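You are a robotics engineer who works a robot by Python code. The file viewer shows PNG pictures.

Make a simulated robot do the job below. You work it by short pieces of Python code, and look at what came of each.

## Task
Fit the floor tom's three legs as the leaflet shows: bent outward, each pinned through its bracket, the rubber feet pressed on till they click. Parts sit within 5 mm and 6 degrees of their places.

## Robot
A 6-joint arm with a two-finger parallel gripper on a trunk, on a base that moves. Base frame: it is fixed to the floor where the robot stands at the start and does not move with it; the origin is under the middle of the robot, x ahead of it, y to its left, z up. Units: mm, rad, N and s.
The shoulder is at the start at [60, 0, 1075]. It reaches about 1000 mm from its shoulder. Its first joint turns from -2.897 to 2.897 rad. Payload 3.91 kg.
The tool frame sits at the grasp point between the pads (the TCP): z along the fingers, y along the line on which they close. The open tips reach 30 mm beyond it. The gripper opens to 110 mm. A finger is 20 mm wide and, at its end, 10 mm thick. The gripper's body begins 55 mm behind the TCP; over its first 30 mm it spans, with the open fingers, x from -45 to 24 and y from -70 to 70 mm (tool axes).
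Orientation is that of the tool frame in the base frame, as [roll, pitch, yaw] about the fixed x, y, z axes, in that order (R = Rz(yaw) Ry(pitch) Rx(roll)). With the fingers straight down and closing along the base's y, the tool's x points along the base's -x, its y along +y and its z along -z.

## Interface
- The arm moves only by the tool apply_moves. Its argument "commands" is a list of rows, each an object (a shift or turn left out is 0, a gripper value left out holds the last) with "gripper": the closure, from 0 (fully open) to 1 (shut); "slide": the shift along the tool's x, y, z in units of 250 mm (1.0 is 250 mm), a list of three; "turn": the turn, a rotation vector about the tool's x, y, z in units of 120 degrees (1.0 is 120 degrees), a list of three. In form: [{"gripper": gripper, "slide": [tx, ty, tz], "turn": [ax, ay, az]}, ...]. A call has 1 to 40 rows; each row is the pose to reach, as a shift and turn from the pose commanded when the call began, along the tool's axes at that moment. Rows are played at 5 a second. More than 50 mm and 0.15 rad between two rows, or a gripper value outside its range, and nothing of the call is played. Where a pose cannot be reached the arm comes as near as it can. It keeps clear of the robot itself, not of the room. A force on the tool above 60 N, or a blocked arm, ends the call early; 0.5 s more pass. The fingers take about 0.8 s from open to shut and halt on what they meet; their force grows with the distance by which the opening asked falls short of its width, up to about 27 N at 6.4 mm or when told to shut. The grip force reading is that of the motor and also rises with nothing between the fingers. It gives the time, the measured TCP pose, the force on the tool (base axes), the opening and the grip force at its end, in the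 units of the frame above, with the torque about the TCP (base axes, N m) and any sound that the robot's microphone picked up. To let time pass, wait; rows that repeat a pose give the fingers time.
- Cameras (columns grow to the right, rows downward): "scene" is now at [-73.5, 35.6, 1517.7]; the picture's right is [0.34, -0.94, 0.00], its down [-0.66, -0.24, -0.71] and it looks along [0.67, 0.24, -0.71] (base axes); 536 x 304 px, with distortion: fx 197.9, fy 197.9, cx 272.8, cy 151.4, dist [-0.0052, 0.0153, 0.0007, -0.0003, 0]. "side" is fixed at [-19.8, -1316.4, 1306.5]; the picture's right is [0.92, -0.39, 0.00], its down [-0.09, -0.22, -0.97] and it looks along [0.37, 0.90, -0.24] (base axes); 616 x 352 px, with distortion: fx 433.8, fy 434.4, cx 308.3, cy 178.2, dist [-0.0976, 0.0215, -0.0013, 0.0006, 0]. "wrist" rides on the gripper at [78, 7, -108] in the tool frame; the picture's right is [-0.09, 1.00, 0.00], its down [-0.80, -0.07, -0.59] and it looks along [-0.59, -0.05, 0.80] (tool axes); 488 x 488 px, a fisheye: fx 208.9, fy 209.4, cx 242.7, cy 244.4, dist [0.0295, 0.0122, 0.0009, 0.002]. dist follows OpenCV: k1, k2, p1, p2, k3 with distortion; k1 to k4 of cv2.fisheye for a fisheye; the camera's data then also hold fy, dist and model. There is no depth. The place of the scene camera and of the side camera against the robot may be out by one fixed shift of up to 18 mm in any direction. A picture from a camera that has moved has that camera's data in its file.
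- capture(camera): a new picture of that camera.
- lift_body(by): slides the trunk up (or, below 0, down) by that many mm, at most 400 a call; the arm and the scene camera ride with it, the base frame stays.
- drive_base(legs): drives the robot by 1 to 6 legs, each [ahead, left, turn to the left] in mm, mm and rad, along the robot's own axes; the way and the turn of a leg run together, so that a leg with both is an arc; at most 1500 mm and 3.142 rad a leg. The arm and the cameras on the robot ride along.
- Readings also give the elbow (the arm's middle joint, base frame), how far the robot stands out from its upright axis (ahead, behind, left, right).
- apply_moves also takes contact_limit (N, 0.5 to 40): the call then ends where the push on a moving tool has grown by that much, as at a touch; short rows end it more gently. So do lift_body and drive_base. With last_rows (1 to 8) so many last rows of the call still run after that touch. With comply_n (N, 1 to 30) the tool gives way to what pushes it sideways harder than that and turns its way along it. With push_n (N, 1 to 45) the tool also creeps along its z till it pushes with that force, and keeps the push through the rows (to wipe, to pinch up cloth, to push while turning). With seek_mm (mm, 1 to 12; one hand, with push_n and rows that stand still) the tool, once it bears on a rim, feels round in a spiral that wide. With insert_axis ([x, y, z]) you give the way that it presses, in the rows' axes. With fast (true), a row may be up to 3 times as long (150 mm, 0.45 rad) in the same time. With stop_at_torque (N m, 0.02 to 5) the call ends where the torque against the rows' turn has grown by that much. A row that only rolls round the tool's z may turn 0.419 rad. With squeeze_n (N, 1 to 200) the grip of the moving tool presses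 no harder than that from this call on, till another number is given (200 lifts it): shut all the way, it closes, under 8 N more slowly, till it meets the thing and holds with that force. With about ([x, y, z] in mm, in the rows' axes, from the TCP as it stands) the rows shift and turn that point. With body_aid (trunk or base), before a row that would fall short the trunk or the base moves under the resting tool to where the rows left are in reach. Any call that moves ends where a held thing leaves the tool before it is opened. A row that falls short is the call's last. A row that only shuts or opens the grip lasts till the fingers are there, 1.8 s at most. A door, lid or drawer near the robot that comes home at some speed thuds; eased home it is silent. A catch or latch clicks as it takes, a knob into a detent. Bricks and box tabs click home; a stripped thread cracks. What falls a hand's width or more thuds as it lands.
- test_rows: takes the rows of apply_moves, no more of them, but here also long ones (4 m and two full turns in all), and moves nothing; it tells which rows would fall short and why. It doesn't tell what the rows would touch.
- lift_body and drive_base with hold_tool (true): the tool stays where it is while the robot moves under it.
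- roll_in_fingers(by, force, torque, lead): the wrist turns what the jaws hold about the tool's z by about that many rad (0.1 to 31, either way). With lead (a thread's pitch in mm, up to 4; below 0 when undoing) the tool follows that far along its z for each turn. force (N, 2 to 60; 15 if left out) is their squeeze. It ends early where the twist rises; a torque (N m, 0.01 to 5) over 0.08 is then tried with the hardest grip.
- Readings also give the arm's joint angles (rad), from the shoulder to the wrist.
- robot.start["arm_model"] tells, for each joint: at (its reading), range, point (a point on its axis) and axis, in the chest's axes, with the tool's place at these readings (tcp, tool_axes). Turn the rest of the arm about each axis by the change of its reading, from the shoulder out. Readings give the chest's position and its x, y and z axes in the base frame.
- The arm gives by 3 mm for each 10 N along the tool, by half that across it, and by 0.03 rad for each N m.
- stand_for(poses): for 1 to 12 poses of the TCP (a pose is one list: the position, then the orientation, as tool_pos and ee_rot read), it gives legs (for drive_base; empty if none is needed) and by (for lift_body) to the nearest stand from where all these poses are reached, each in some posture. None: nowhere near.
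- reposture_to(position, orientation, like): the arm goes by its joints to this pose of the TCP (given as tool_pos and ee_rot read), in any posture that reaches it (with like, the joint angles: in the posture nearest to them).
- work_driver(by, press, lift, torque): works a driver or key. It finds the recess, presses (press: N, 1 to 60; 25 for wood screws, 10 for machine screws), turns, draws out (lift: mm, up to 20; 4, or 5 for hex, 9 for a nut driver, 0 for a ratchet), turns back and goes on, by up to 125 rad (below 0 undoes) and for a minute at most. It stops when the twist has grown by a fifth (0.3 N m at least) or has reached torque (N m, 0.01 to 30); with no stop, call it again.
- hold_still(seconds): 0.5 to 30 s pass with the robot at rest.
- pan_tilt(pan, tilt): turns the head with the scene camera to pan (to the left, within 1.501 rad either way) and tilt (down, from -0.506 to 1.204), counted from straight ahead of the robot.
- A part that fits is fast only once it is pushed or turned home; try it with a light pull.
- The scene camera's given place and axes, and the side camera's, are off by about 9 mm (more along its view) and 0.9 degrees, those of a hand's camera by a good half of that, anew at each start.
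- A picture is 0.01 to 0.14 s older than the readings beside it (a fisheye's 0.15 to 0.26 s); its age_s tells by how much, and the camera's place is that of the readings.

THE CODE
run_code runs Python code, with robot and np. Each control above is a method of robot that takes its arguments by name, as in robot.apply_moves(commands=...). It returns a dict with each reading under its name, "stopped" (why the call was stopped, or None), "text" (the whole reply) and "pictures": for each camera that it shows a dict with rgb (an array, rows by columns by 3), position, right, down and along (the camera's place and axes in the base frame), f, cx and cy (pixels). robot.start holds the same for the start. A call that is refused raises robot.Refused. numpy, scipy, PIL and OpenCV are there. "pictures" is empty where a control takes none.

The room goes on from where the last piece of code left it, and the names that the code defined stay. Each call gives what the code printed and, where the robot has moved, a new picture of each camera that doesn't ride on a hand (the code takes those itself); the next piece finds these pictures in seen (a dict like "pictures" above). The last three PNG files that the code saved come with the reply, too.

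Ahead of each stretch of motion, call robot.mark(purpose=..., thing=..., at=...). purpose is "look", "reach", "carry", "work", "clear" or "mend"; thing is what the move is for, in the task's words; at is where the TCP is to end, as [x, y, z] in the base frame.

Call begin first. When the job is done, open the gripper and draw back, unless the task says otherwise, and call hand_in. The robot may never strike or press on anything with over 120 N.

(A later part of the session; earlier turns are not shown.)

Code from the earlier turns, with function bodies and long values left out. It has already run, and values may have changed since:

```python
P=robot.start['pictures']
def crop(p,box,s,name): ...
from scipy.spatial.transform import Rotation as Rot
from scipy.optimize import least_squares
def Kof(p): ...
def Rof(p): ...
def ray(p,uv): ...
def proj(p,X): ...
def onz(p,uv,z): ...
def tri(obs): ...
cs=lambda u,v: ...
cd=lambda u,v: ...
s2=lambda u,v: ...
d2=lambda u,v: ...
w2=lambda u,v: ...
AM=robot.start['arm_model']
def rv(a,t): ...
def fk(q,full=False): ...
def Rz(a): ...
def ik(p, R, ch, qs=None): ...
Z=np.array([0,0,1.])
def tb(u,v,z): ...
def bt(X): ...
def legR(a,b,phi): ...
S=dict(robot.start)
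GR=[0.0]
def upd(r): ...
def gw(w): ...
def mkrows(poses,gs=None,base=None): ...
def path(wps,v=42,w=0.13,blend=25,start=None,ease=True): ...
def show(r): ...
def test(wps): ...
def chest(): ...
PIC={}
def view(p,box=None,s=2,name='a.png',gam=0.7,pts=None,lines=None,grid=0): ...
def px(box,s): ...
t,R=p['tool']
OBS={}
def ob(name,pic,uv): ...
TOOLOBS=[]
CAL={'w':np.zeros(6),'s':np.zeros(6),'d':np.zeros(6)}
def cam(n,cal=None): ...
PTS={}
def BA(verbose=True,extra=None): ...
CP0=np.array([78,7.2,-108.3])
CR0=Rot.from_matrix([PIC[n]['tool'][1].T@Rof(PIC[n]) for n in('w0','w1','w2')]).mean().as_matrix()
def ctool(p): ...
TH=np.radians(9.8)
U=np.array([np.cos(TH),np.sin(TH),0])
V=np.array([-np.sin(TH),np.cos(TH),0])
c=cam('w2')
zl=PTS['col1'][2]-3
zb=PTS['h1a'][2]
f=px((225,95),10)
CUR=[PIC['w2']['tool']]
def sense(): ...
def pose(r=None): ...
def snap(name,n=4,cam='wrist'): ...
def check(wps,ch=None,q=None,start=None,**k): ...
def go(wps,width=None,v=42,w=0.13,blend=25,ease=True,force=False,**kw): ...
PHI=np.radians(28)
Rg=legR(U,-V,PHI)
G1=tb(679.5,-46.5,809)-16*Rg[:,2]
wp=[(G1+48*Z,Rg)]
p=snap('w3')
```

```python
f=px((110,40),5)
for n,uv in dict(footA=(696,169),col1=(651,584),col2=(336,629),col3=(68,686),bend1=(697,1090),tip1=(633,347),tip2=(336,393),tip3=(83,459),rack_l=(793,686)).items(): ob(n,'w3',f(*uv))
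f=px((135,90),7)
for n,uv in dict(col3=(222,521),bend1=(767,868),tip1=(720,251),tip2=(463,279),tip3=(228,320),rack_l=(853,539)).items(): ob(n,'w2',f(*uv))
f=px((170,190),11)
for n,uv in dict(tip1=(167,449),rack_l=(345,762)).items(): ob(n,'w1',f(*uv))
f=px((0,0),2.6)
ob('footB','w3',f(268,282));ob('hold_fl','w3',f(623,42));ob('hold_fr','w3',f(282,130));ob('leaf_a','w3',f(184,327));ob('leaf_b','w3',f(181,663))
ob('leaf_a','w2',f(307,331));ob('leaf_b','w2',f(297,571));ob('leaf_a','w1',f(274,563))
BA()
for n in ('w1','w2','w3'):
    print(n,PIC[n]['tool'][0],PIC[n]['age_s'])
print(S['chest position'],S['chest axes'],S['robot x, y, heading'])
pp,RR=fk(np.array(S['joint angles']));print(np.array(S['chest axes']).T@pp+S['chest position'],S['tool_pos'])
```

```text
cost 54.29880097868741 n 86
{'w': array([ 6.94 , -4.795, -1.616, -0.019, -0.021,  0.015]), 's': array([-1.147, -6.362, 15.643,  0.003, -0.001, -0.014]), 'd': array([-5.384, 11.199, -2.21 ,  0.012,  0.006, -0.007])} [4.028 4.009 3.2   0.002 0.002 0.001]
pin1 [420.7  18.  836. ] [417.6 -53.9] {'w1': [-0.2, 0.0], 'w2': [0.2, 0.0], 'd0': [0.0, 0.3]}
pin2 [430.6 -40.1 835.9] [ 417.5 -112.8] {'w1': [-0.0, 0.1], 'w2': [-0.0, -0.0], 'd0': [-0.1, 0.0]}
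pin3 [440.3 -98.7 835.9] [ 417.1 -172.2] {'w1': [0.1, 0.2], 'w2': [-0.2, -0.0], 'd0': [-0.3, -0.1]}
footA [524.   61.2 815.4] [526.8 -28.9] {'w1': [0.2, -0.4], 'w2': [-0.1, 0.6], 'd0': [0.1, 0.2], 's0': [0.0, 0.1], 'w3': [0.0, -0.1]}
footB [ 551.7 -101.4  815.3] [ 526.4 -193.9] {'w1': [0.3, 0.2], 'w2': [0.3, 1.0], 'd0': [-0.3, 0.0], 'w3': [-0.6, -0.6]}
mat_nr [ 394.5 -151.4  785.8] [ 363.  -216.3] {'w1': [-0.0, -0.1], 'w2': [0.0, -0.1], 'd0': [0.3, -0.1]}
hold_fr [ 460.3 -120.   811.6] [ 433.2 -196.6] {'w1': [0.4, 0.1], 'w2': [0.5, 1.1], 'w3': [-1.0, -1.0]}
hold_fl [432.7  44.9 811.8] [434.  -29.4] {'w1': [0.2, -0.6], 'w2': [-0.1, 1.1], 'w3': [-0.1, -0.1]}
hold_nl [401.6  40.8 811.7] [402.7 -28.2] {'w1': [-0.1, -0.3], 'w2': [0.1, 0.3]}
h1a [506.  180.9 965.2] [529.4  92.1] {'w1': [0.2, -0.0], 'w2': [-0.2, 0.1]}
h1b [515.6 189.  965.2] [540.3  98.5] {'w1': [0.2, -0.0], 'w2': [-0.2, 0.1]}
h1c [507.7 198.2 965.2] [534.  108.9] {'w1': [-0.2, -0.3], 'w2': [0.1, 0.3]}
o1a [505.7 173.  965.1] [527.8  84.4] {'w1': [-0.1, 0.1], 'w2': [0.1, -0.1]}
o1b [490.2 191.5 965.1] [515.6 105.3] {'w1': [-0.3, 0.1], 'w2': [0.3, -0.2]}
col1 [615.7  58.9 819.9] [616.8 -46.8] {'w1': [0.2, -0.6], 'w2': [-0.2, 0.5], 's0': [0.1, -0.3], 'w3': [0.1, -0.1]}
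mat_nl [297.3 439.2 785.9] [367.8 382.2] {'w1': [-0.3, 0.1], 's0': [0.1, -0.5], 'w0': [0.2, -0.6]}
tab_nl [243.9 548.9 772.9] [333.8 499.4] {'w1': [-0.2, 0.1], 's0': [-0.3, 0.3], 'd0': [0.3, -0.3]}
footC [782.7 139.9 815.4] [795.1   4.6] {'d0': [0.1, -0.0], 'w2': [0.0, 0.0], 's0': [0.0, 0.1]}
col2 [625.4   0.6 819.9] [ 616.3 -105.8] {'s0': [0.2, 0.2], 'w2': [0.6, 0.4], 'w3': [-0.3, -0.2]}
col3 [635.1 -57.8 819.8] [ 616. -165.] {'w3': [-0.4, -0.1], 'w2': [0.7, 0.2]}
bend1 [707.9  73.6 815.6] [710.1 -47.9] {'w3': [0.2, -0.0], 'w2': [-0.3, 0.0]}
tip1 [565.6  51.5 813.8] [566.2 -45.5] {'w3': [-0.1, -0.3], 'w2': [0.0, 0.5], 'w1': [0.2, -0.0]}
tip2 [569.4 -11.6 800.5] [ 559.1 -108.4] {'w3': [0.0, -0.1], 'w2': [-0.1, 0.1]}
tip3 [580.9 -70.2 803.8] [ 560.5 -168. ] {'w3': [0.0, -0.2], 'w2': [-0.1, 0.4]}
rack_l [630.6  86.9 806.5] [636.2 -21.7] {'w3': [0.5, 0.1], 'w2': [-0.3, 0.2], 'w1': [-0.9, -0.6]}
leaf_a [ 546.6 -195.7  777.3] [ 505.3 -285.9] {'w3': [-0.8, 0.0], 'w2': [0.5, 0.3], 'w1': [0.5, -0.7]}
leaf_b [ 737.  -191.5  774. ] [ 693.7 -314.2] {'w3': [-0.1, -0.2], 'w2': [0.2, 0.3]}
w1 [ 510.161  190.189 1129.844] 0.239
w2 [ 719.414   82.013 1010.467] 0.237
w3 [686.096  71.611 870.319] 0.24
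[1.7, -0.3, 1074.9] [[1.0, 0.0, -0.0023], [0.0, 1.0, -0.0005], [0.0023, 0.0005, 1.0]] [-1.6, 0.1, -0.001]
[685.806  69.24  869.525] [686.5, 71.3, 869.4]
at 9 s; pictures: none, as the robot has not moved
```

```python
for n in ('tip1','tip2','tip3'): OBS.pop(n)
TOOLOBS=[((10,-55.8,30),np.array([169.6,214.4]),0.9),((10,55.8,30),np.array([317.3,201.5]),0.9),((10,-21.6,30),np.array([213.0,209.2]),0.9),((10,21.6,30),np.array([272.2,203.6]),0.9)]
CAL['k']=np.zeros(4);CAL['n']={}
def cam(n,cal=None):
    cal=cal or CAL;p=dict(PIC[n]);c=cal[n[0]];dR=Rot.from_rotvec(c[3:]).as_matrix()
    if n[0]=='w':
        t,R=p['tool'];e=cal['n'].get(n)
        if e is not None: t=t+e[:3];R=Rot.from_rotvec(e[3:]).as_matrix()@R
        pos=t+R@(CP0+c[:3]);M=R@dR@CR0;k=cal['k']
        p['f']=p['f']*(1+k[0]);p['fy']=p['fy']*(1+k[0]);p['cx']=p['cx']+k[1];p['cy']=p['cy']+k[2];p['dist']=np.array(p['dist'])+[k[3],0,0,0]
    else: pos=np.array(p['position'])+c[:3];M=dR@Rof(p)
    p['position']=pos;p['right'],p['down'],p['along']=M.T
    return p
GROUPS=[['pin1','pin2','pin3'],['footA','footB','footC'],['mat_nr','mat_nl'],['hold_fr','hold_fl','hold_nl'],['col1','col2','col3'],['leaf_a','leaf_b']]
def BA(verbose=True,sk=(0.015,2,2,0.01),sn=(1.0,0.002),extra=None):
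    names=[n for n in OBS if len(OBS[n])>1]
    pics=sorted({k for n in names for k in OBS[n]});wp=[k for k in pics if k[0]=='w'];m=22+6*len(wp)
    x0=np.r_[CAL['w'],CAL['s'],CAL['d'],CAL['k'],np.zeros(6*len(wp)),np.concatenate([tri([(cam(k),uv) for k,uv in OBS[n].items()])[0] for n in names])]
    idx={k:[i for i,n in enumerate(names) if k in OBS[n]] for k in pics}
    uvs={k:np.array([OBS[names[i]][k] for i in idx[k]]) for k in pics}
    mk=lambda x:{'w':x[:6],'s':x[6:12],'d':x[12:18],'k':x[18:22],'n':dict(zip(wp,x[22:m].reshape(-1,6)))}
    def res(x):
        cal=mk(x);X=x[m:].reshape(-1,3);r=[]
        for k in pics: r.append(((proj(cam(k,cal),X[idx[k]])-uvs[k])/0.35).ravel())
        cT=cam('wT',cal)
        for Xt,uv,sg in TOOLOBS: r.append((proj(cT,Xt)-uv)/sg)
        r+= [x[:3]/3.5,x[3:6]/0.006,x[6:9]/9,x[9:12]/0.01,x[12:15]/9,x[15:18]/0.01,x[18:22]/np.array(sk),(x[22:m].reshape(-1,6)/np.repeat(sn,3)).ravel()]
        D=dict(zip(names,X))
        for grp in GROUPS+[[n for n in names if n[0] in 'ho' and n[1] in '123']]:
            z=np.array([D[g][2] for g in grp if g in D]);r.append((z-z.mean())/0.3)
        if extra: r.append(extra(cal,D))
        return np.concatenate(r)
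    s=least_squares(res,x0,x_scale='jac',loss='soft_l1',f_scale=2.5);x=s.x
    CAL.update(mk(x));PTS.update(zip(names,x[m:].reshape(-1,3)))
    sg=np.sqrt(np.diag(np.linalg.inv(s.jac.T@s.jac)))
    print('cost',s.cost,'n',len(s.fun)-len(x));print('w',CAL['w'],sg[:6],'k',CAL['k'],sg[18:22]);print(CAL['n'])
    if verbose:
        for n in names: print(n,bt(PTS[n]).round(1),{k:(proj(cam(k),PTS[n])-uv).round(1).tolist() for k,uv in OBS[n].items()})
BA(False,sk=(1e-4,.01,.01,1e-4));print(bt(PTS['col1']),bt(PTS['h1a']))
BA(False,sn=(0.05,1e-4));print(bt(PTS['col1']),bt(PTS['h1a']))
BA()
```

```text
cost 22.768157577121634 n 91
w [-1.371 -0.651  1.334 -0.001 -0.     0.007] [0.8   0.631 1.088 0.004 0.003 0.003] k [ 0.  0.  0. -0.] [0.   0.01 0.01 0.  ]
{'w0': array([-0.208,  0.005, -0.096, -0.   ,  0.   ,  0.   ]), 'w1': array([-0.171,  0.316, -0.341, -0.001,  0.001, -0.001]), 'w2': array([ 1.297,  0.659, -0.934,  0.003, -0.002,  0.   ]), 'w3': array([-0.845, -0.939,  1.512, -0.002,  0.   , -0.   ])}
[617.132 -46.743 813.165] [529.619  93.087 958.103]
cost 52.30573863938513 n 91
w [ 2.986 -1.724 -1.468 -0.008 -0.019  0.02 ] [0.727 0.439 1.21  0.005 0.006 0.002] k [ 0.025 -1.666  1.22  -0.009] [0.003 1.115 1.278 0.004]
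{'w0': array([-0.003,  0.001, -0.001,  0.   ,  0.   ,  0.   ]), 'w1': array([-0.003, -0.005,  0.007, -0.   ,  0.   , -0.   ]), 'w2': array([ 0.009,  0.027, -0.022,  0.   , -0.   , -0.   ]), 'w3': array([-0.004, -0.022,  0.017, -0.   ,  0.   ,  0.   ])}
[619.268 -45.041 812.199] [532.456  93.81  959.109]
cost 21.622433911075873 n 91
w [-0.634 -0.441  0.331 -0.001 -0.003  0.007] [1.074 0.747 1.367 0.005 0.005 0.004] k [ 0.009  0.2    0.488 -0.006] [0.007 1.217 1.237 0.005]
{'w0': array([-0.198, -0.048, -0.101, -0.   ,  0.   ,  0.   ]), 'w1': array([-0.142,  0.249,  0.151, -0.001,  0.001, -0.   ]), 'w2': array([ 1.082,  0.736, -0.936,  0.003, -0.002, -0.   ]), 'w3': array([-0.741, -0.926,  0.893, -0.002, -0.   , -0.   ])}
pin1 [417.3 -57.1 831. ] {'w1': [-0.2, 0.0], 'w2': [0.2, -0.0], 'd0': [0.0, 0.2]}
pin2 [ 417.6 -116.6  831. ] {'w1': [-0.0, 0.1], 'w2': [-0.0, -0.0], 'd0': [-0.1, -0.0]}
pin3 [ 417.6 -176.6  831. ] {'w1': [0.2, 0.0], 'w2': [-0.2, 0.0], 'd0': [-0.2, -0.1]}
footA [526.7 -30.2 810.5] {'w1': [0.1, -0.0], 'w2': [0.1, -0.2], 'd0': [0.1, 0.0], 's0': [0.0, -0.0], 'w3': [-0.1, 0.1]}
footB [ 527.7 -197.1  810.5] {'w1': [-0.2, 0.2], 'w2': [-0.3, 0.3], 'd0': [-0.0, 0.0], 'w3': [0.3, -0.3]}
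mat_nr [ 362.7 -222.9  781.3] {'w1': [0.1, -0.2], 'w2': [0.0, 0.0], 'd0': [0.3, 0.1]}
hold_fr [ 434.3 -200.6  809.5] {'w1': [-0.0, 0.0], 'w2': [0.2, 0.3], 'w3': [-0.2, -0.3]}
hold_fl [434.  -32.1 809.7] {'w1': [0.0, -0.4], 'w2': [0.1, 0.1], 'w3': [-0.1, 0.2]}
hold_nl [403.1 -31.5 809.5] {'w1': [-0.3, 0.2], 'w2': [0.2, -0.2]}
h1a [529.8  92.8 958.6] {'w1': [0.3, 0.0], 'w2': [-0.3, 0.0]}
h1b [540.7  99.3 958.6] {'w1': [0.3, 0.1], 'w2': [-0.2, -0.1]}
h1c [534.2 109.6 958.6] {'w1': [-0.1, -0.2], 'w2': [0.1, 0.2]}
o1a [528.2  85.1 958.5] {'w1': [0.0, 0.1], 'w2': [0.0, -0.1]}
o1b [515.7 105.9 958.4] {'w1': [-0.1, 0.1], 'w2': [0.2, -0.1]}
col1 [617.4 -46.8 812.5] {'w1': [0.2, 0.1], 'w2': [-0.0, 0.0], 's0': [-0.1, -0.2], 'w3': [-0.1, -0.1]}
mat_nl [361.  375.9 781.2] {'w1': [-0.0, -0.1], 's0': [0.0, -0.4], 'w0': [-0.0, -0.1]}
tab_nl [326.5 489.9 768.8] {'w1': [-0.0, 0.1], 's0': [-0.0, 0.3], 'd0': [0.1, -0.2]}
footC [793.9   6.  810.5] {'d0': [-0.2, -0.0], 'w2': [-0.1, 0.1], 's0': [-0.0, -0.0]}
col2 [ 617.9 -106.6  812.6] {'s0': [0.2, 0.3], 'w2': [0.3, 0.2], 'w3': [-0.1, -0.0]}
col3 [ 618.3 -167.   812.5] {'w3': [-0.0, 0.0], 'w2': [0.0, -0.0]}
bend1 [711.3 -46.5 809. ] {'w3': [0.1, -0.0], 'w2': [-0.1, 0.0]}
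rack_l [636.1 -21.2 795.7] {'w3': [0.2, 0.1], 'w2': [-0.0, 0.0], 'w1': [-0.4, -0.3]}
leaf_a [ 508.5 -288.8  775.6] {'w3': [-0.1, 0.2], 'w2': [0.0, -0.2], 'w1': [0.1, -0.1]}
leaf_b [ 697.8 -307.9  775.6] {'w3': [-0.1, 0.0], 'w2': [0.1, -0.0]}
at 9 s; pictures: none, as the robot has not moved
```

```python
def truepose(n):
    t,R=PIC[n]['tool'];e=CAL['n'].get(n,np.zeros(6));return t+e[:3],Rot.from_rotvec(e[3:]).as_matrix()@R
def grip(width,n=1,**kw):
    GR[0]=gw(width);r=upd(robot.apply_moves(commands=[dict(gripper=GR[0])]*n,**kw));sense();show(r);return r
CUR[0]=truepose('w3')
G1=tb(680,-46.7,803)-17*Rg[:,2]
go([(G1,Rg)],v=25)
grip(0)
p=snap('w4');view(cam('w4'),(110,40,370,290),5,'b.png',grid=10)
```

```text
t 9.9 stop: None | pos [686.1, 71.0, 818.0] F [-0.2, -0.4, 0.4] T [0.01, -0.03, -0.01] w 41.6 0.1 q [-0.211, 1.401, 0.0, 0.597, 0.021, 1.628, 0.038]
   > joints allow a turn about the tool's z of: [2.967, -2.967]
   err [ 0.3  2.1 -0.9] [ 0.07 -0.17 -0.18]
t 10.8 stop: None | pos [686.0, 71.3, 817.5] F [-0.2, 0.2, 0.4] T [0.01, -0.07, 0.01] w 11.6 27.0 q [-0.211, 1.403, 0.0, 0.597, 0.021, 1.628, 0.038]
   > mean force: [0.03, 0.45, -0.13]
   > joints allow a turn about the tool's z of: [2.967, -2.967]
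at 11 s; pictures: scene, side, b.png
```

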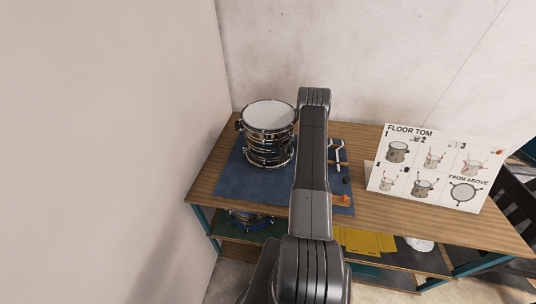

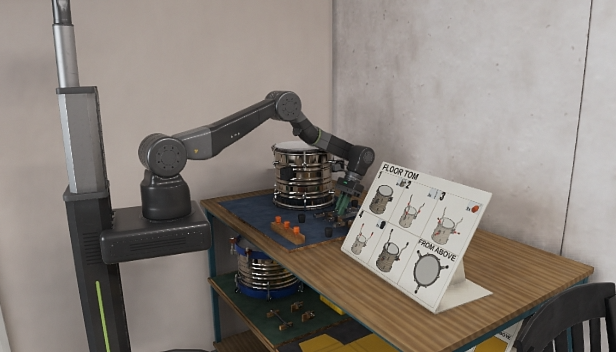

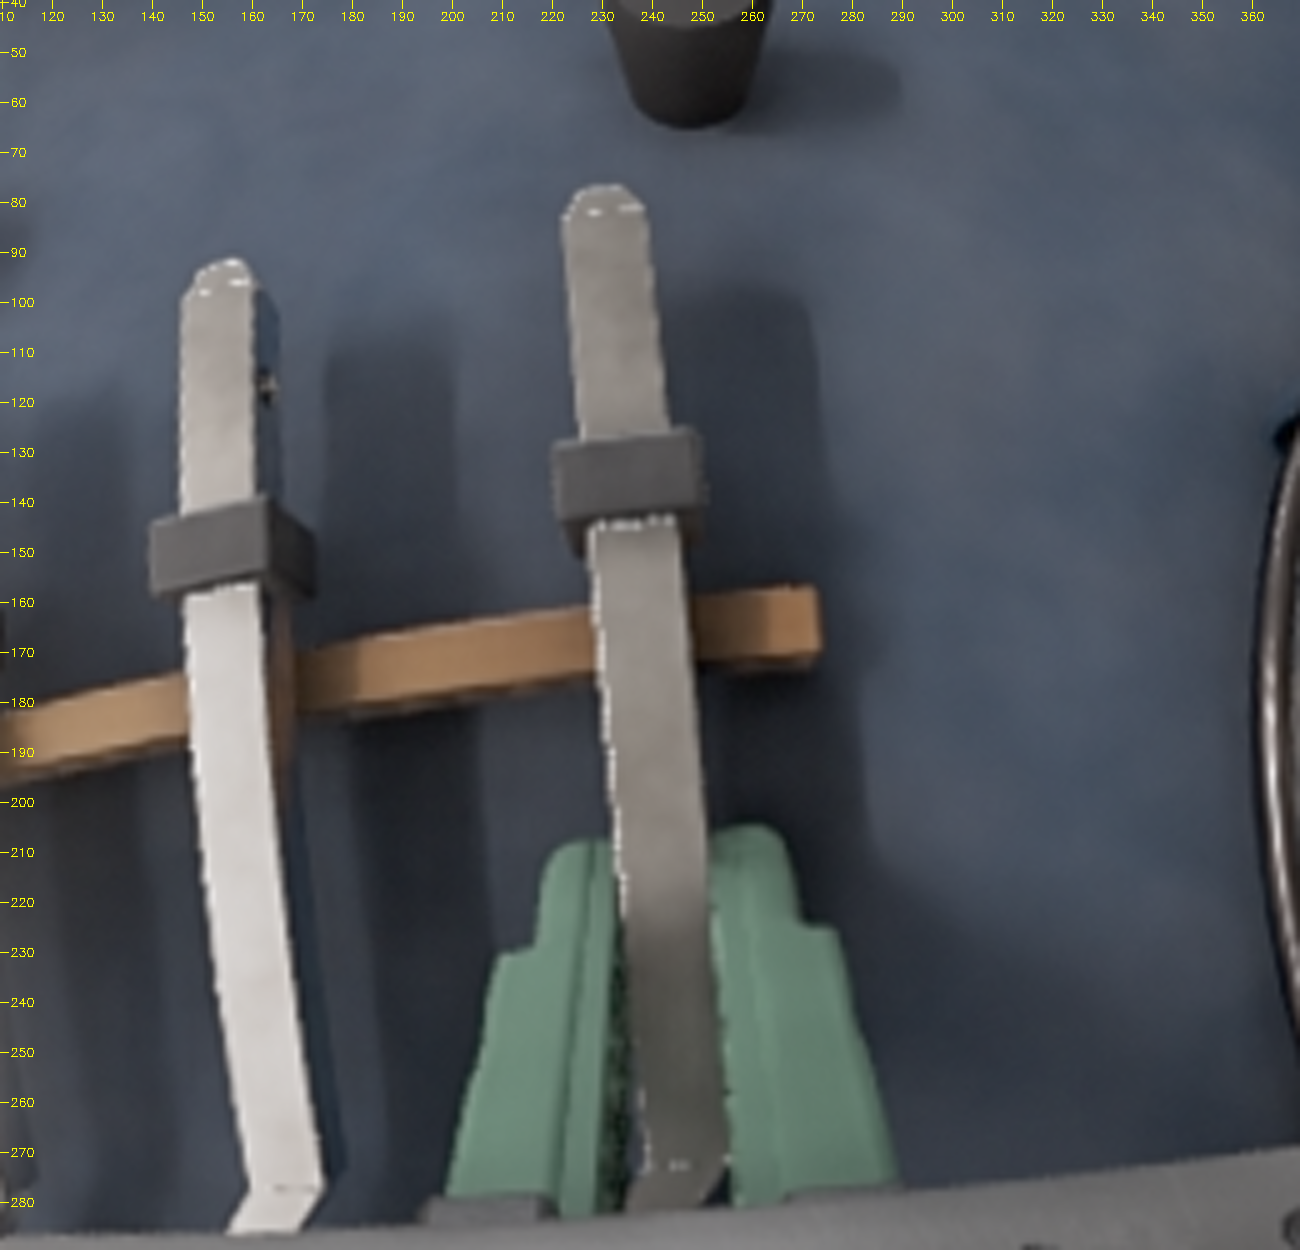

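```python
f=px((110,40),5)
ob('col2','w4',f(210,546));ob('rack_l','w4',f(818,618))
BA(False)
def fitleg(corn,bend=None,cham=None,cw=18,prior=None):
    cT=cam('wT')
    def mk(x):
        a=np.array([-np.cos(x[3]),0,-np.sin(x[3])]);b=np.array([0,-1.,0]);L=np.array([a,b,np.cross(a,b)]).T
        return x[:3],L@Rot.from_rotvec([0,0,x[4]]).as_matrix()
    def res(x):
        o,L=mk(x);h=x[5]/2
        r=[((proj(cT,o+np.array([(0,h,-h),(0,-h,-h),(x[6],-h,-h),(x[6],h,-h)])@L.T)-corn)/.3).ravel()]
        if bend is not None: r.append(((proj(cT,o+np.array([(x[7],6,-6),(x[7],-6,-6)])@L.T)-bend)/.5).ravel())
        if cham is not None: r.append(((proj(cT,o+np.array([(x[8],6,-6),(x[8],-6,-6)])@L.T)-cham)/.5).ravel())
        t,R=prior;r.append([((t+R@o)[2]-803)/1.5,(R@L)[2,0]/0.004,(x[5]-cw)/1,(x[6]-10)/1,(x[7]-98.8)/1.,(x[8]+40)/3])
        return np.concatenate(r)
    s=least_squares(res,[60,0,49,PHI,0,18,10,98,-40]);print(s.x,np.degrees(s.x[3:5]),s.fun.round(1));return mk(s.x)
LO,LL=fitleg(np.array([f(*x) for x in [(552,441),(697,425),(701,508),(560,523)]]),np.array([f(643,1167),f(730,1160)]),np.array([f(563,215),f(646,207)]),prior=truepose('w4'))
t,R=truepose('w4');print(bt(t+R@LO))
# clearance model
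DC=tb(663.3,177,0);RB=151.5;ZB=958.5
def rad(an): return Rz(np.radians(an))@U
BANG={1:210.6,2:90.6,3:-29.4}
def boxpts(x,y,z,n=4): return np.array([(a,b,c) for a in np.linspace(*x,n) for b in np.linspace(*y,max(n,int((y[1]-y[0])/14))) for c in np.linspace(*z,n)])
def handpts(w):
    d={'fing':np.vstack([boxpts((-10,10),sorted((s*w/2,s*(w/2+10))),(2,30),3) for s in(1,-1)]+[boxpts((-10,10),sorted((s*w/2,s*(w/2+15))),(-55,2),4) for s in(1,-1)]),
       'body':np.vstack([boxpts((-24,24),(-70,70),(-75,-55),3),boxpts((-45,27),(-70,70),(-108,-72),4)]),
       'cam':boxpts((62,108),(-15,30),(-140,-95),3)}
    a=np.linspace(0,2*np.pi,12,endpoint=False)
    d['wrist']=np.vstack([np.c_[r*np.cos(a),r*np.sin(a),z+0*a] for r,z in[(40,-115),(42,-140),(55,-170),(58,-205),(40,-245)]])
    return d
LEGC=np.array([(s,0,0) for s in np.linspace(-45,98,14)]+[(98+42*t,34.5*t,0) for t in(.25,.5,.75,1)]+[(s,34.5,0) for s in(152,164,176,188)])
INST=[]
def sdbox(X,c,h): d=np.abs(X-c)-h;return np.linalg.norm(np.maximum(d,0),axis=1)+np.minimum(d.max(1),0)
def sdf(X):
    T=bt(X);r=np.linalg.norm((X-DC)[:,:2],axis=1);d=np.c_[r-126,X[:,2]-1021]
    o={'drum':np.linalg.norm(np.maximum(d,0),axis=1)+np.minimum(d.max(1),0),'wall':498-T[:,1],'back':1025-T[:,0],
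       'table':sdbox(T,[680,-150,385],[352,645,385]),'mat':sdbox(T,[600,77,775],[239,300,6]),'holder':sdbox(T,[418.5,-116,795],[16,85,15]),
       'leaflet':sdbox(T,[600,-500,900],[100,215,135])}
    for k,an in BANG.items():
        r_=rad(an);Y=(X-DC)@np.array([r_,np.cross(Z,r_),Z]).T;o['B%d'%k]=sdbox(Y,[137,0,ZB-21],[27,12.5,21])
        if k in INST:
            C=DC+RB*r_+ZB*Z+LEGC@np.array([Z,r_,np.cross(Z,r_)]);o['leg%d'%k]=np.linalg.norm(X[:,None]-C[None],axis=2).min(1)-8
    return o
def clear(wps,w=12,held=None,start=None,ch=None,q=None,lim=30,**k):
    H=handpts(w);best={};q=np.array(S['joint angles']) if q is None else q;ch=chest() if ch is None else ch;mm=9;dm=0
    if held is not None: H['held']=held
    ps=path(wps,start=start,**k)
    for i,(p,R) in enumerate(ps):
        W={n:(p+X@R.T,0) for n,X in H.items()}
        q2,m=ik(p,R,ch,q);mm=min(mm,m);dm=max(dm,np.abs(q2-q).max());q=q2;pts=fk(q,True)[2]@Rz(ch[3]).T+ch[:3]
        W['forearm']=(np.linspace(pts[3],pts[4],10),40);W['elbow']=(np.vstack([np.linspace(pts[1],pts[2],10),np.linspace(pts[2],pts[3],4)]),60)
        for n,(X,rr) in W.items():
            for o,d in sdf(X).items():
                if d.min()-rr<best.get((n,o),(lim,))[0]: best[(n,o)]=(round(float(d.min()-rr),1),i)
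    print('rows',len(ps),'margin',round(mm,2),'step',round(dm,2),'q',q,best);return q
def legpose(k,dz,LO,LL,off=np.zeros(3)):
    r=rad(BANG[k]);W=np.array([Z,r,np.cross(Z,r)]).T;R=W@LL.T
    return HOLE[k]+off+dz*Z-R@LO,R
HOLE={k:DC+RB*rad(a)+ZB*Z for k,a in BANG.items()};print(bt(HOLE[1]),bt((PTS['h1a']+PTS['h1c'])/2))
HOLE[1]=(PTS['h1a']+PTS['h1c'])/2
def slerp(A,B,t): return A@Rot.from_rotvec(t*Rot.from_matrix(A.T@B).as_rotvec()).as_matrix()
p1,R1=legpose(1,45+30,LO,LL)
wp=[(G1+70*Z-5*U,Rg),(tb(590,-30,1020),slerp(Rg,R1,.5)),(p1+20*Z+25*rad(250),R1),(p1,R1)]
clear(wp+[legpose(1,0,LO,LL)],held=LO+LEGC@LL.T);clear(wp,held=LO+LEGC@LL.T)
```

```text
cost 23.57772758169994 n 95
w [-0.583 -0.808 -0.173 -0.002 -0.002  0.007] [1.006 0.694 1.309 0.005 0.005 0.003] k [ 0.012 -0.185  0.81  -0.006] [0.006 1.186 1.194 0.005]
{'w0': array([-0.278, -0.059, -0.139, -0.   ,  0.001,  0.   ]), 'w1': array([-0.109,  0.421,  0.229, -0.001,  0.001, -0.   ]), 'w2': array([ 0.974,  1.033, -1.203,  0.003, -0.002, -0.   ]), 'w3': array([-1.005, -0.225,  0.331, -0.002, -0.   , -0.   ]), 'w4': array([ 0.362, -1.163,  0.712, -0.   ,  0.   ,  0.   ])}
[ 61.633   0.02   47.827   0.486   0.     18.897  11.883  99.016 -38.706] [27.859  0.013] [ 0.6 -0.1 -1.5  0.7  1.2 -0.1 -0.7 -0.4  0.1 -0.2  0.2  0.1  0.3  0.2  0.3 -0.3  0.6 -0.   0.9  1.9  0.2  0.4]
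[611.894 -45.537 803.836]
[532.898  99.88  958.5  ] [531.894 101.672 958.633]
rows 20 margin 0.35 step 0.24 q [-0.876  0.748  0.     1.8   -1.155  1.263  2.524] {('fing', 'table'): (29.2, 0), ('fing', 'mat'): (18.2, 0), ('body', 'drum'): (8.2, 6), ('held', 'drum'): (25.5, 19), ('held', 'B1'): (-10.4, 19), ('fing', 'drum'): (7.4, 19)}
rows 19 margin 0.35 step 0.23 q [-0.882  0.611  0.     1.749 -1.104  1.347  2.35 ] {('fing', 'table'): (28.6, 0), ('fing', 'mat'): (17.6, 0), ('body', 'drum'): (8.4, 6), ('held', 'drum'): (25.5, 18)}
at 11 s; pictures: none, as the robot has not moved
```

```python
wp=[(G1+70*Z-5*U,Rg),(tb(580,-55,1030),slerp(Rg,R1,.45)),(p1+20*Z+25*rad(250),R1),(p1,R1)]
clear(wp,held=LO+LEGC@LL.T)
robot.mark(purpose='carry',thing='first leg',at=legpose(1,0,LO,LL)[0].tolist())
go(wp)
p=snap('w5');view(cam('w5'),s=2.4,pts=list(PTS.values()))
view(cam('w5'),(185,20,285,160),9,'b.png',0.6,grid=10)
```

```text
rows 19 margin 0.35 step 0.23 q [-0.882  0.611  0.     1.749 -1.104  1.347  2.35 ] {('fing', 'table'): (28.6, 0), ('fing', 'mat'): (17.6, 0), ('body', 'drum'): (21.6, 4), ('held', 'drum'): (25.5, 18)}
t 15.8 stop: None | pos [498.9, 199.3, 1110.3] F [-0.5, 0.6, -2.9] T [0.04, 0.0, 0.0] w 11.6 27.2 q [-0.871, 0.607, 0.0, 1.754, -1.108, 1.339, 2.34]
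   > joints allow a turn about the tool's z of: [0.524, -5.236]
   err [-0.3 -2.4  0.3] [-0.17  0.3   0.2 ]
at 16 s; pictures: scene, side, a.png, b.png
```

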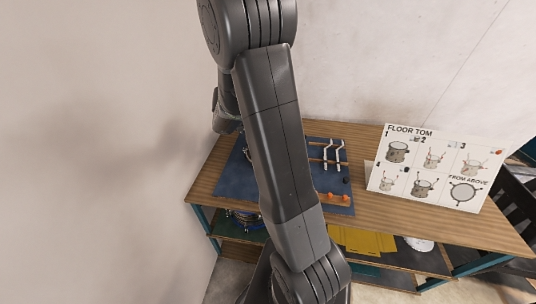

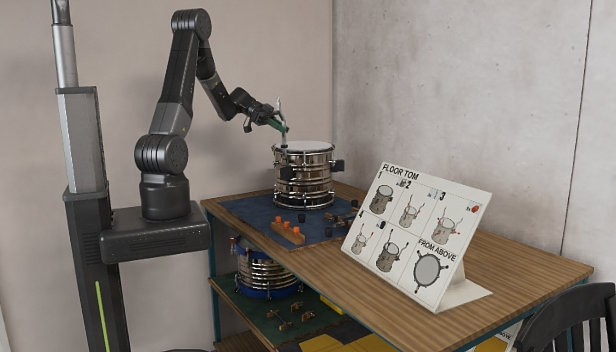

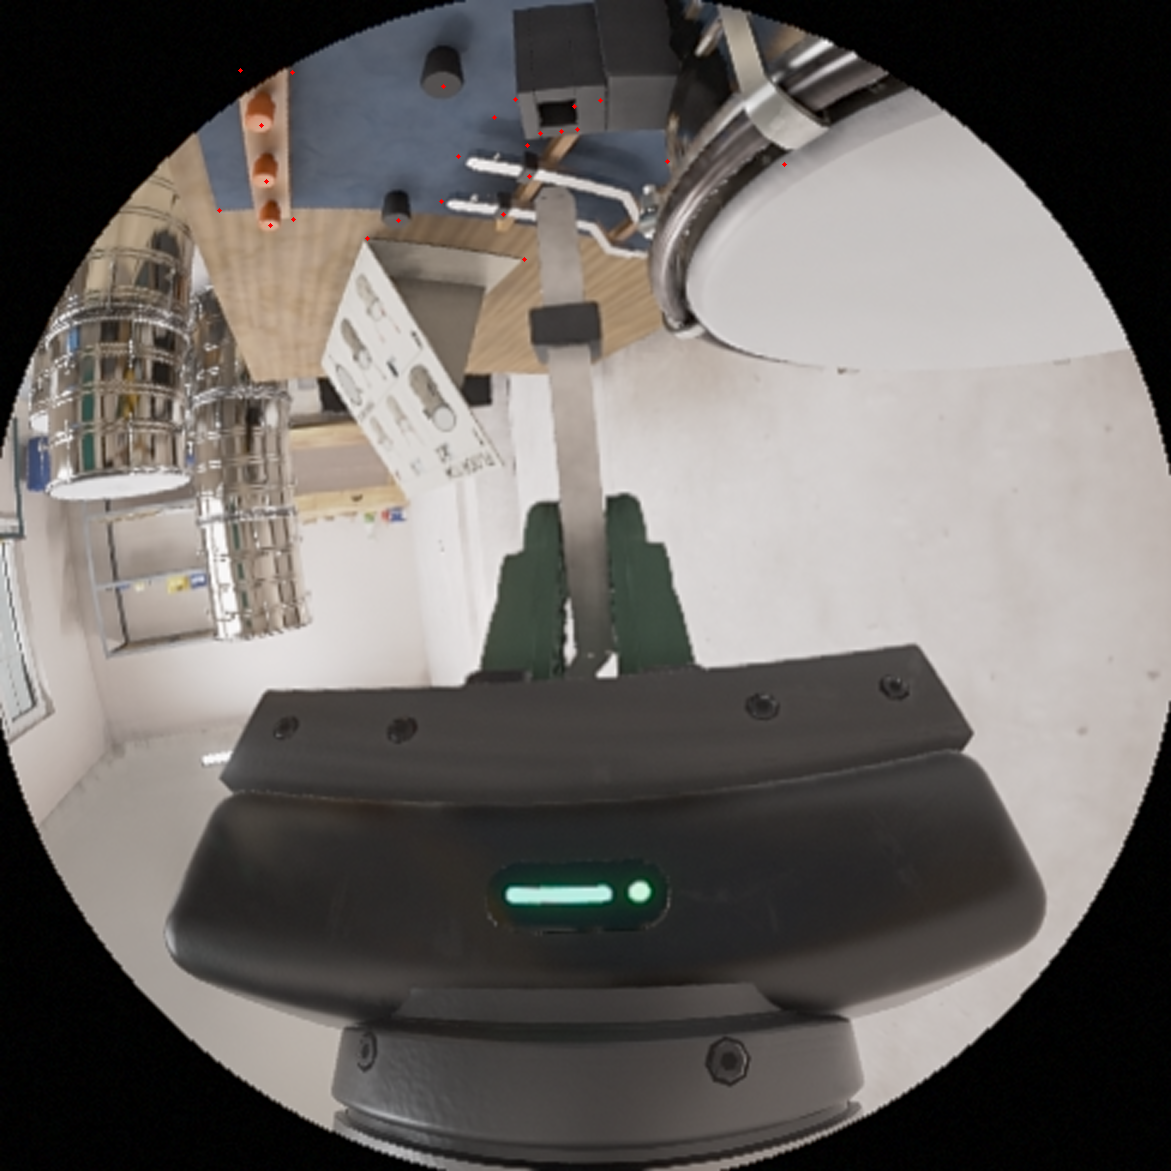

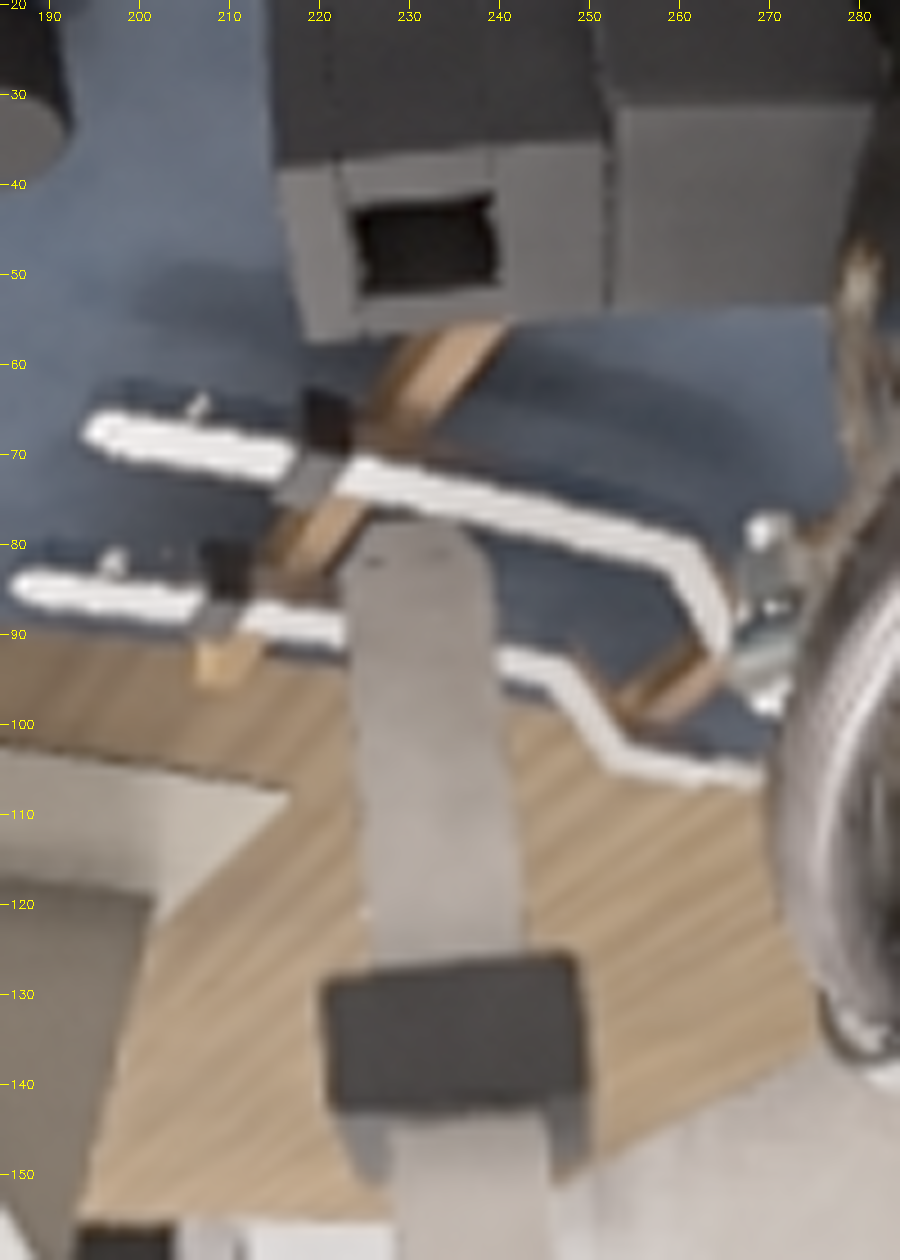

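```python
for n in ('tip1','tip2','tip3'): PTS.pop(n,None)
f=px((185,20),9)
B5=dict(o1b=(277,167),o1a=(305,344),h1d=(348,205),h1c=(494,194),h1b=(500,285),h1a=(362,296),o1c=(603,139))
for n,uv in {**B5,'col2':(312,478),'col3':(222,620),'leaf_b':(292,794)}.items(): ob(n,'w5',f(*uv))
ob('h1d','w2',px((325,30),14)(556,200))
view(cam('w5'),(80,10,200,120),10,'a.png',0.7,grid=10)
c=cam('w5')
for z in (954,958.5): 
    Y=np.array([onz(c,f(*uv),z) for uv in B5.values()]);r=rad(210.6);print(z,((Y-HOLE[1])@np.array([r,np.cross(Z,r)]).T).round(1).tolist())
```

```text
954 [[11.1, -10.8], [12.1, 13.8], [5.7, -4.9], [-6.9, -4.3], [-6.8, 8.2], [5.9, 7.8], [-16.4, -10.3]]
958.5 [[10.6, -15.1], [11.5, 8.7], [5.4, -9.4], [-6.8, -8.9], [-6.7, 3.3], [5.6, 2.9], [-16.0, -14.6]]
at 16 s; pictures: a.png
```

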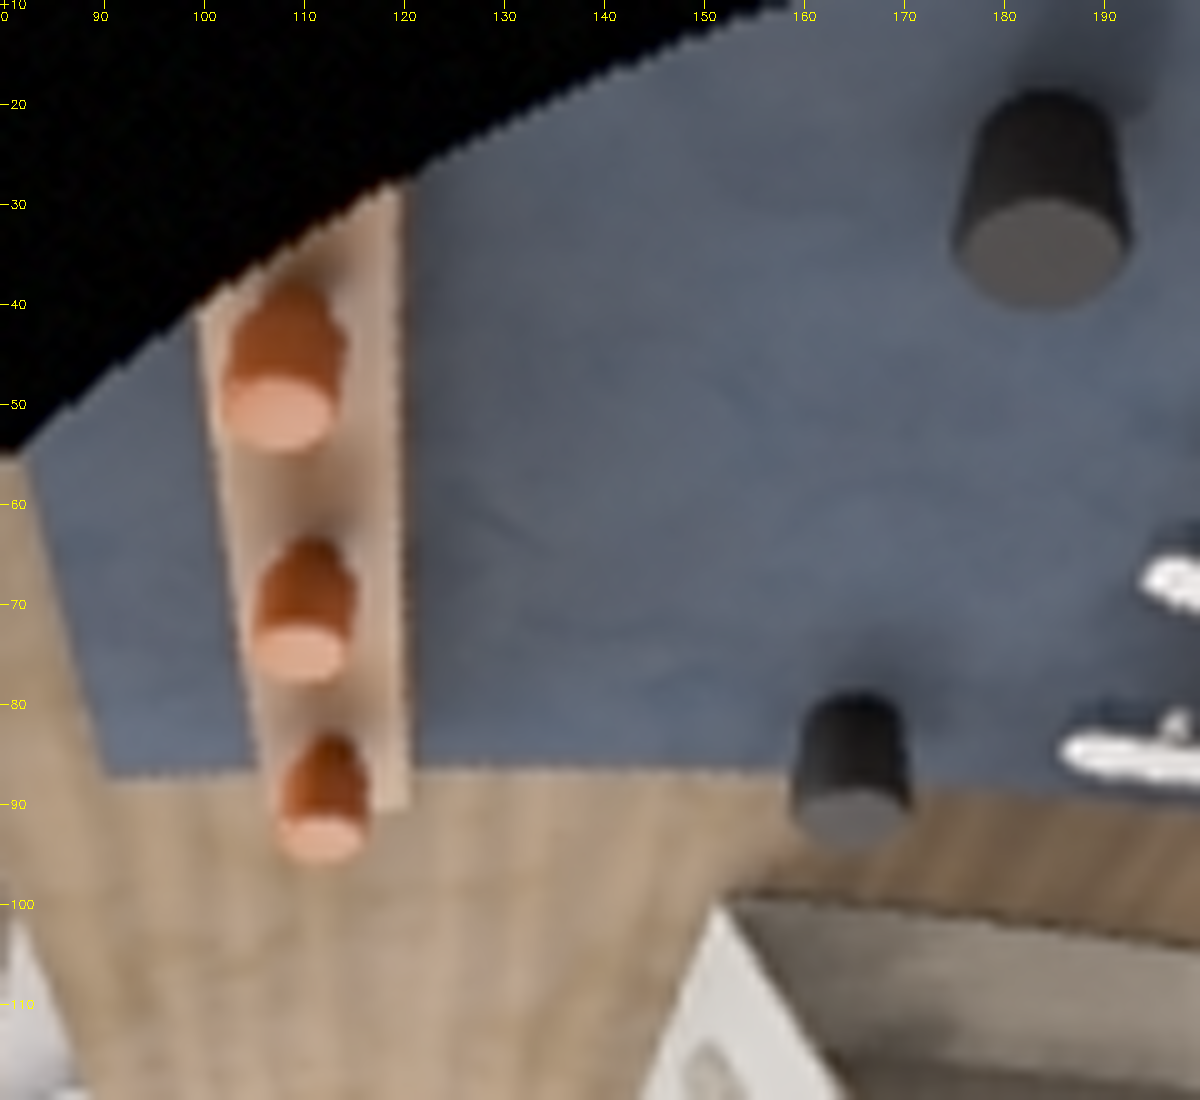

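```python
f=px((80,10),10)
for n,uv in dict(pin1=(278,414),pin2=(300,652),pin3=(321,838),footA=(1041,254),footB=(852,819),mat_nr=(105,778),hold_fr=(410,809)).items(): ob(n,'w5',f(*uv))
BA()
f=px((185,20),9)
LO,LL=fitleg(np.array([f(*x) for x in [(322,981),(581,953),(592,1101),(331,1116)]]),np.array([px((110,40),5)(643,1167),px((110,40),5)(730,1160)]),np.array([px((110,40),5)(563,215),px((110,40),5)(646,207)]),cw=19,prior=truepose('w4'))
H1=np.mean([PTS['h1'+c] for c in 'abcd'],0);t,R=truepose('w5');r=rad(210.6);W=np.array([r,np.cross(Z,r),Z]).T
print('hole',bt(H1),'tip-hole',(t+R@(LO-45*LL[:,0])-H1)@W,'axis',(R@LL).T@W)
e=(PTS['o1b']-PTS['o1a']);print(np.degrees(np.arctan2(e@V,e@U))+90, np.linalg.norm(e))
e=PTS['o1b']-onz(cam('w5'),OBS['o1c']['w5'],H1[2]);print(np.degrees(np.arctan2(e@V,e@U))+360,np.linalg.norm(e))
```

```text
cost 30.251720927225417 n 127
w [-1.341 -1.119  0.874 -0.003 -0.002  0.009] [0.656 0.557 1.005 0.004 0.004 0.003] k [ 0.007 -0.569  0.861 -0.004] [0.004 1.106 1.033 0.002]
{'w0': array([-0.256,  0.09 , -0.103,  0.   ,  0.001,  0.   ]), 'w1': array([-0.029,  0.818,  0.04 , -0.001,  0.001, -0.   ]), 'w2': array([ 1.231,  0.894, -1.507,  0.003, -0.002, -0.   ]), 'w3': array([-1.031, -0.249,  0.314, -0.002, -0.   , -0.   ]), 'w4': array([ 0.274, -1.129,  0.844, -0.   ,  0.   ,  0.   ]), 'w5': array([-0.151, -0.404,  0.247,  0.   , -0.   ,  0.001])}
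pin1 [416.7 -55.6 829.7] {'w1': [-0.2, 0.0], 'w2': [0.2, -0.1], 'd0': [0.0, 0.3], 'w5': [0.0, -0.0]}
pin2 [ 417.  -115.   829.7] {'w1': [-0.0, 0.1], 'w2': [-0.0, -0.1], 'd0': [-0.1, 0.0], 'w5': [0.0, -0.0]}
pin3 [ 417.  -174.9  829.7] {'w1': [0.2, 0.1], 'w2': [-0.1, 0.0], 'd0': [-0.2, -0.1], 'w5': [-0.0, 0.0]}
footA [526.2 -28.9 809.1] {'w1': [0.1, 0.0], 'w2': [0.1, -0.2], 'd0': [0.1, 0.1], 's0': [0.0, -0.1], 'w3': [-0.1, 0.1], 'w5': [-0.0, -0.0]}
footB [ 527.  -195.7  809.1] {'w1': [-0.3, 0.4], 'w2': [-0.2, 0.3], 'd0': [-0.1, 0.0], 'w3': [0.2, -0.4], 'w5': [0.0, -0.2]}
mat_nr [ 362.1 -220.8  780.2] {'w1': [0.0, -0.1], 'w2': [-0.0, -0.0], 'd0': [0.3, -0.0], 'w5': [-0.1, -0.2]}
hold_fr [ 433.  -199.2  807.4] {'w1': [-0.0, -0.1], 'w2': [0.2, 0.3], 'w3': [-0.1, -0.3], 'w5': [0.2, 0.2]}
hold_fl [433.  -30.5 807.7] {'w1': [0.1, -0.5], 'w2': [0.1, 0.1], 'w3': [-0.1, 0.3]}
hold_nl [402.1 -29.9 807.5] {'w1': [-0.2, 0.1], 'w2': [0.2, -0.1]}
h1a [529.8  94.  957.2] {'w1': [0.4, -0.0], 'w2': [-0.2, 0.0], 'w5': [-0.0, 0.1]}
h1b [540.7 100.2 957.3] {'w1': [0.2, 0.1], 'w2': [-0.3, -0.2], 'w5': [0.1, -0.1]}
h1c [534.5 110.7 957.3] {'w1': [-0.1, -0.1], 'w2': [0.0, 0.2], 'w5': [-0.1, -0.0]}
o1a [527.9  86.1 957.1] {'w1': [-0.0, -0.1], 'w2': [-0.2, -0.4], 'w5': [0.4, -0.1]}
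o1b [516.1 107.  957.2] {'w1': [-0.1, 0.3], 'w2': [0.2, 0.0], 'w5': [-0.2, -0.0]}
col1 [616.9 -45.8 810.4] {'w1': [0.2, 0.0], 'w2': [-0.0, 0.1], 's0': [-0.1, -0.2], 'w3': [-0.1, -0.1]}
mat_nl [360.9 378.6 780.2] {'w1': [-0.1, -0.1], 's0': [0.0, -0.4], 'w0': [0.0, -0.1]}
tab_nl [326.4 493.2 767.9] {'w1': [-0.1, 0.1], 's0': [-0.1, 0.3], 'd0': [0.1, -0.3]}
footC [793.9   6.6 809.1] {'d0': [-0.2, -0.1], 'w2': [-0.0, 0.0], 's0': [0.0, -0.1]}
col2 [ 617.2 -105.8  810.4] {'s0': [0.2, 0.4], 'w2': [0.3, 0.1], 'w3': [-0.0, -0.1], 'w4': [-0.2, -0.0], 'w5': [0.2, -0.0]}
col3 [ 617.7 -166.3  810.4] {'w3': [0.1, 0.1], 'w2': [0.1, 0.1], 'w5': [-0.4, 0.2]}
bend1 [711.1 -45.7 807.6] {'w3': [0.1, -0.0], 'w2': [-0.1, 0.0]}
rack_l [635.7 -20.2 793.9] {'w3': [0.1, 0.1], 'w2': [-0.0, 0.0], 'w1': [-0.5, -0.3], 'w4': [0.0, 0.0]}
leaf_a [ 507.1 -287.8  773.1] {'w3': [-0.0, 0.2], 'w2': [0.0, -0.2], 'w1': [0.1, -0.2]}
leaf_b [ 696.7 -307.6  773. ] {'w3': [-0.2, -0.0], 'w2': [0.1, -0.0], 'w5': [0.2, -0.1]}
h1d [523.6 104.5 957.2] {'w5': [-0.2, 0.2], 'w2': [0.3, 0.3]}
[ 60.682   0.188  48.447   0.486   0.004  19.083  11.354  98.627 -39.377] [27.847  0.249] [-0.3 -0.1 -0.8  0.5  0.3 -2.2  0.2  1.9 -0.  -0.2 -0.   0.2  0.7  0.2  0.6 -0.3 -0.  -0.1  0.1  1.4 -0.2  0.2]
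hole [532.141 102.338 957.246] tip-hole [ 3.015  3.083 32.428] axis [[-0.002  0.002  1.   ]
 [ 1.     0.004  0.002]
 [-0.004  1.    -0.002]]
209.4425534983485 24.04653865388881
209.55588945748408 27.030804133150983
at 16 s; pictures: none, as the robot has not moved
```

```python
BANG={1:210.,2:90.,3:-30.};ZB=957.2;HOLE[1]=H1
CUR[0]=truepose('w5');CMD=legpose(1,45+5,LO,LL)
go([CMD],v=20)
p=snap('w6')
def legwire(n,LO,LL,dz=0):
    t,R=truepose(n);sq=lambda s,h:np.array([(s,h,h),(s,h,-h),(s,-h,-h),(s,-h,h),(s,h,h)])
    return [t+(LO+X@LL.T)@R.T for X in (sq(0,9.5),sq(-39.4,6),sq(-45-dz,6.2))]
view(cam('w6'),(200,40,275,150),11,'a.png',0.6,grid=10)
view(cam('w6'),(200,40,275,150),11,'b.png',0.6,grid=10,lines=legwire('w6',LO,LL,5))
```

```text
t 16.9 stop: None | pos [500.5, 204.0, 1083.0] F [0.3, 1.0, -2.7] T [0.07, 0.0, 0.01] w 11.6 27.6 q [-0.873, 0.661, 0.0, 1.759, -1.114, 1.319, 2.4]
   > joints allow a turn about the tool's z of: [0.524, -5.411]
   err [0.3 1.2 1.4] [-0.09  0.2   0.27]
at 17 s; pictures: scene, side, a.png, b.png
```

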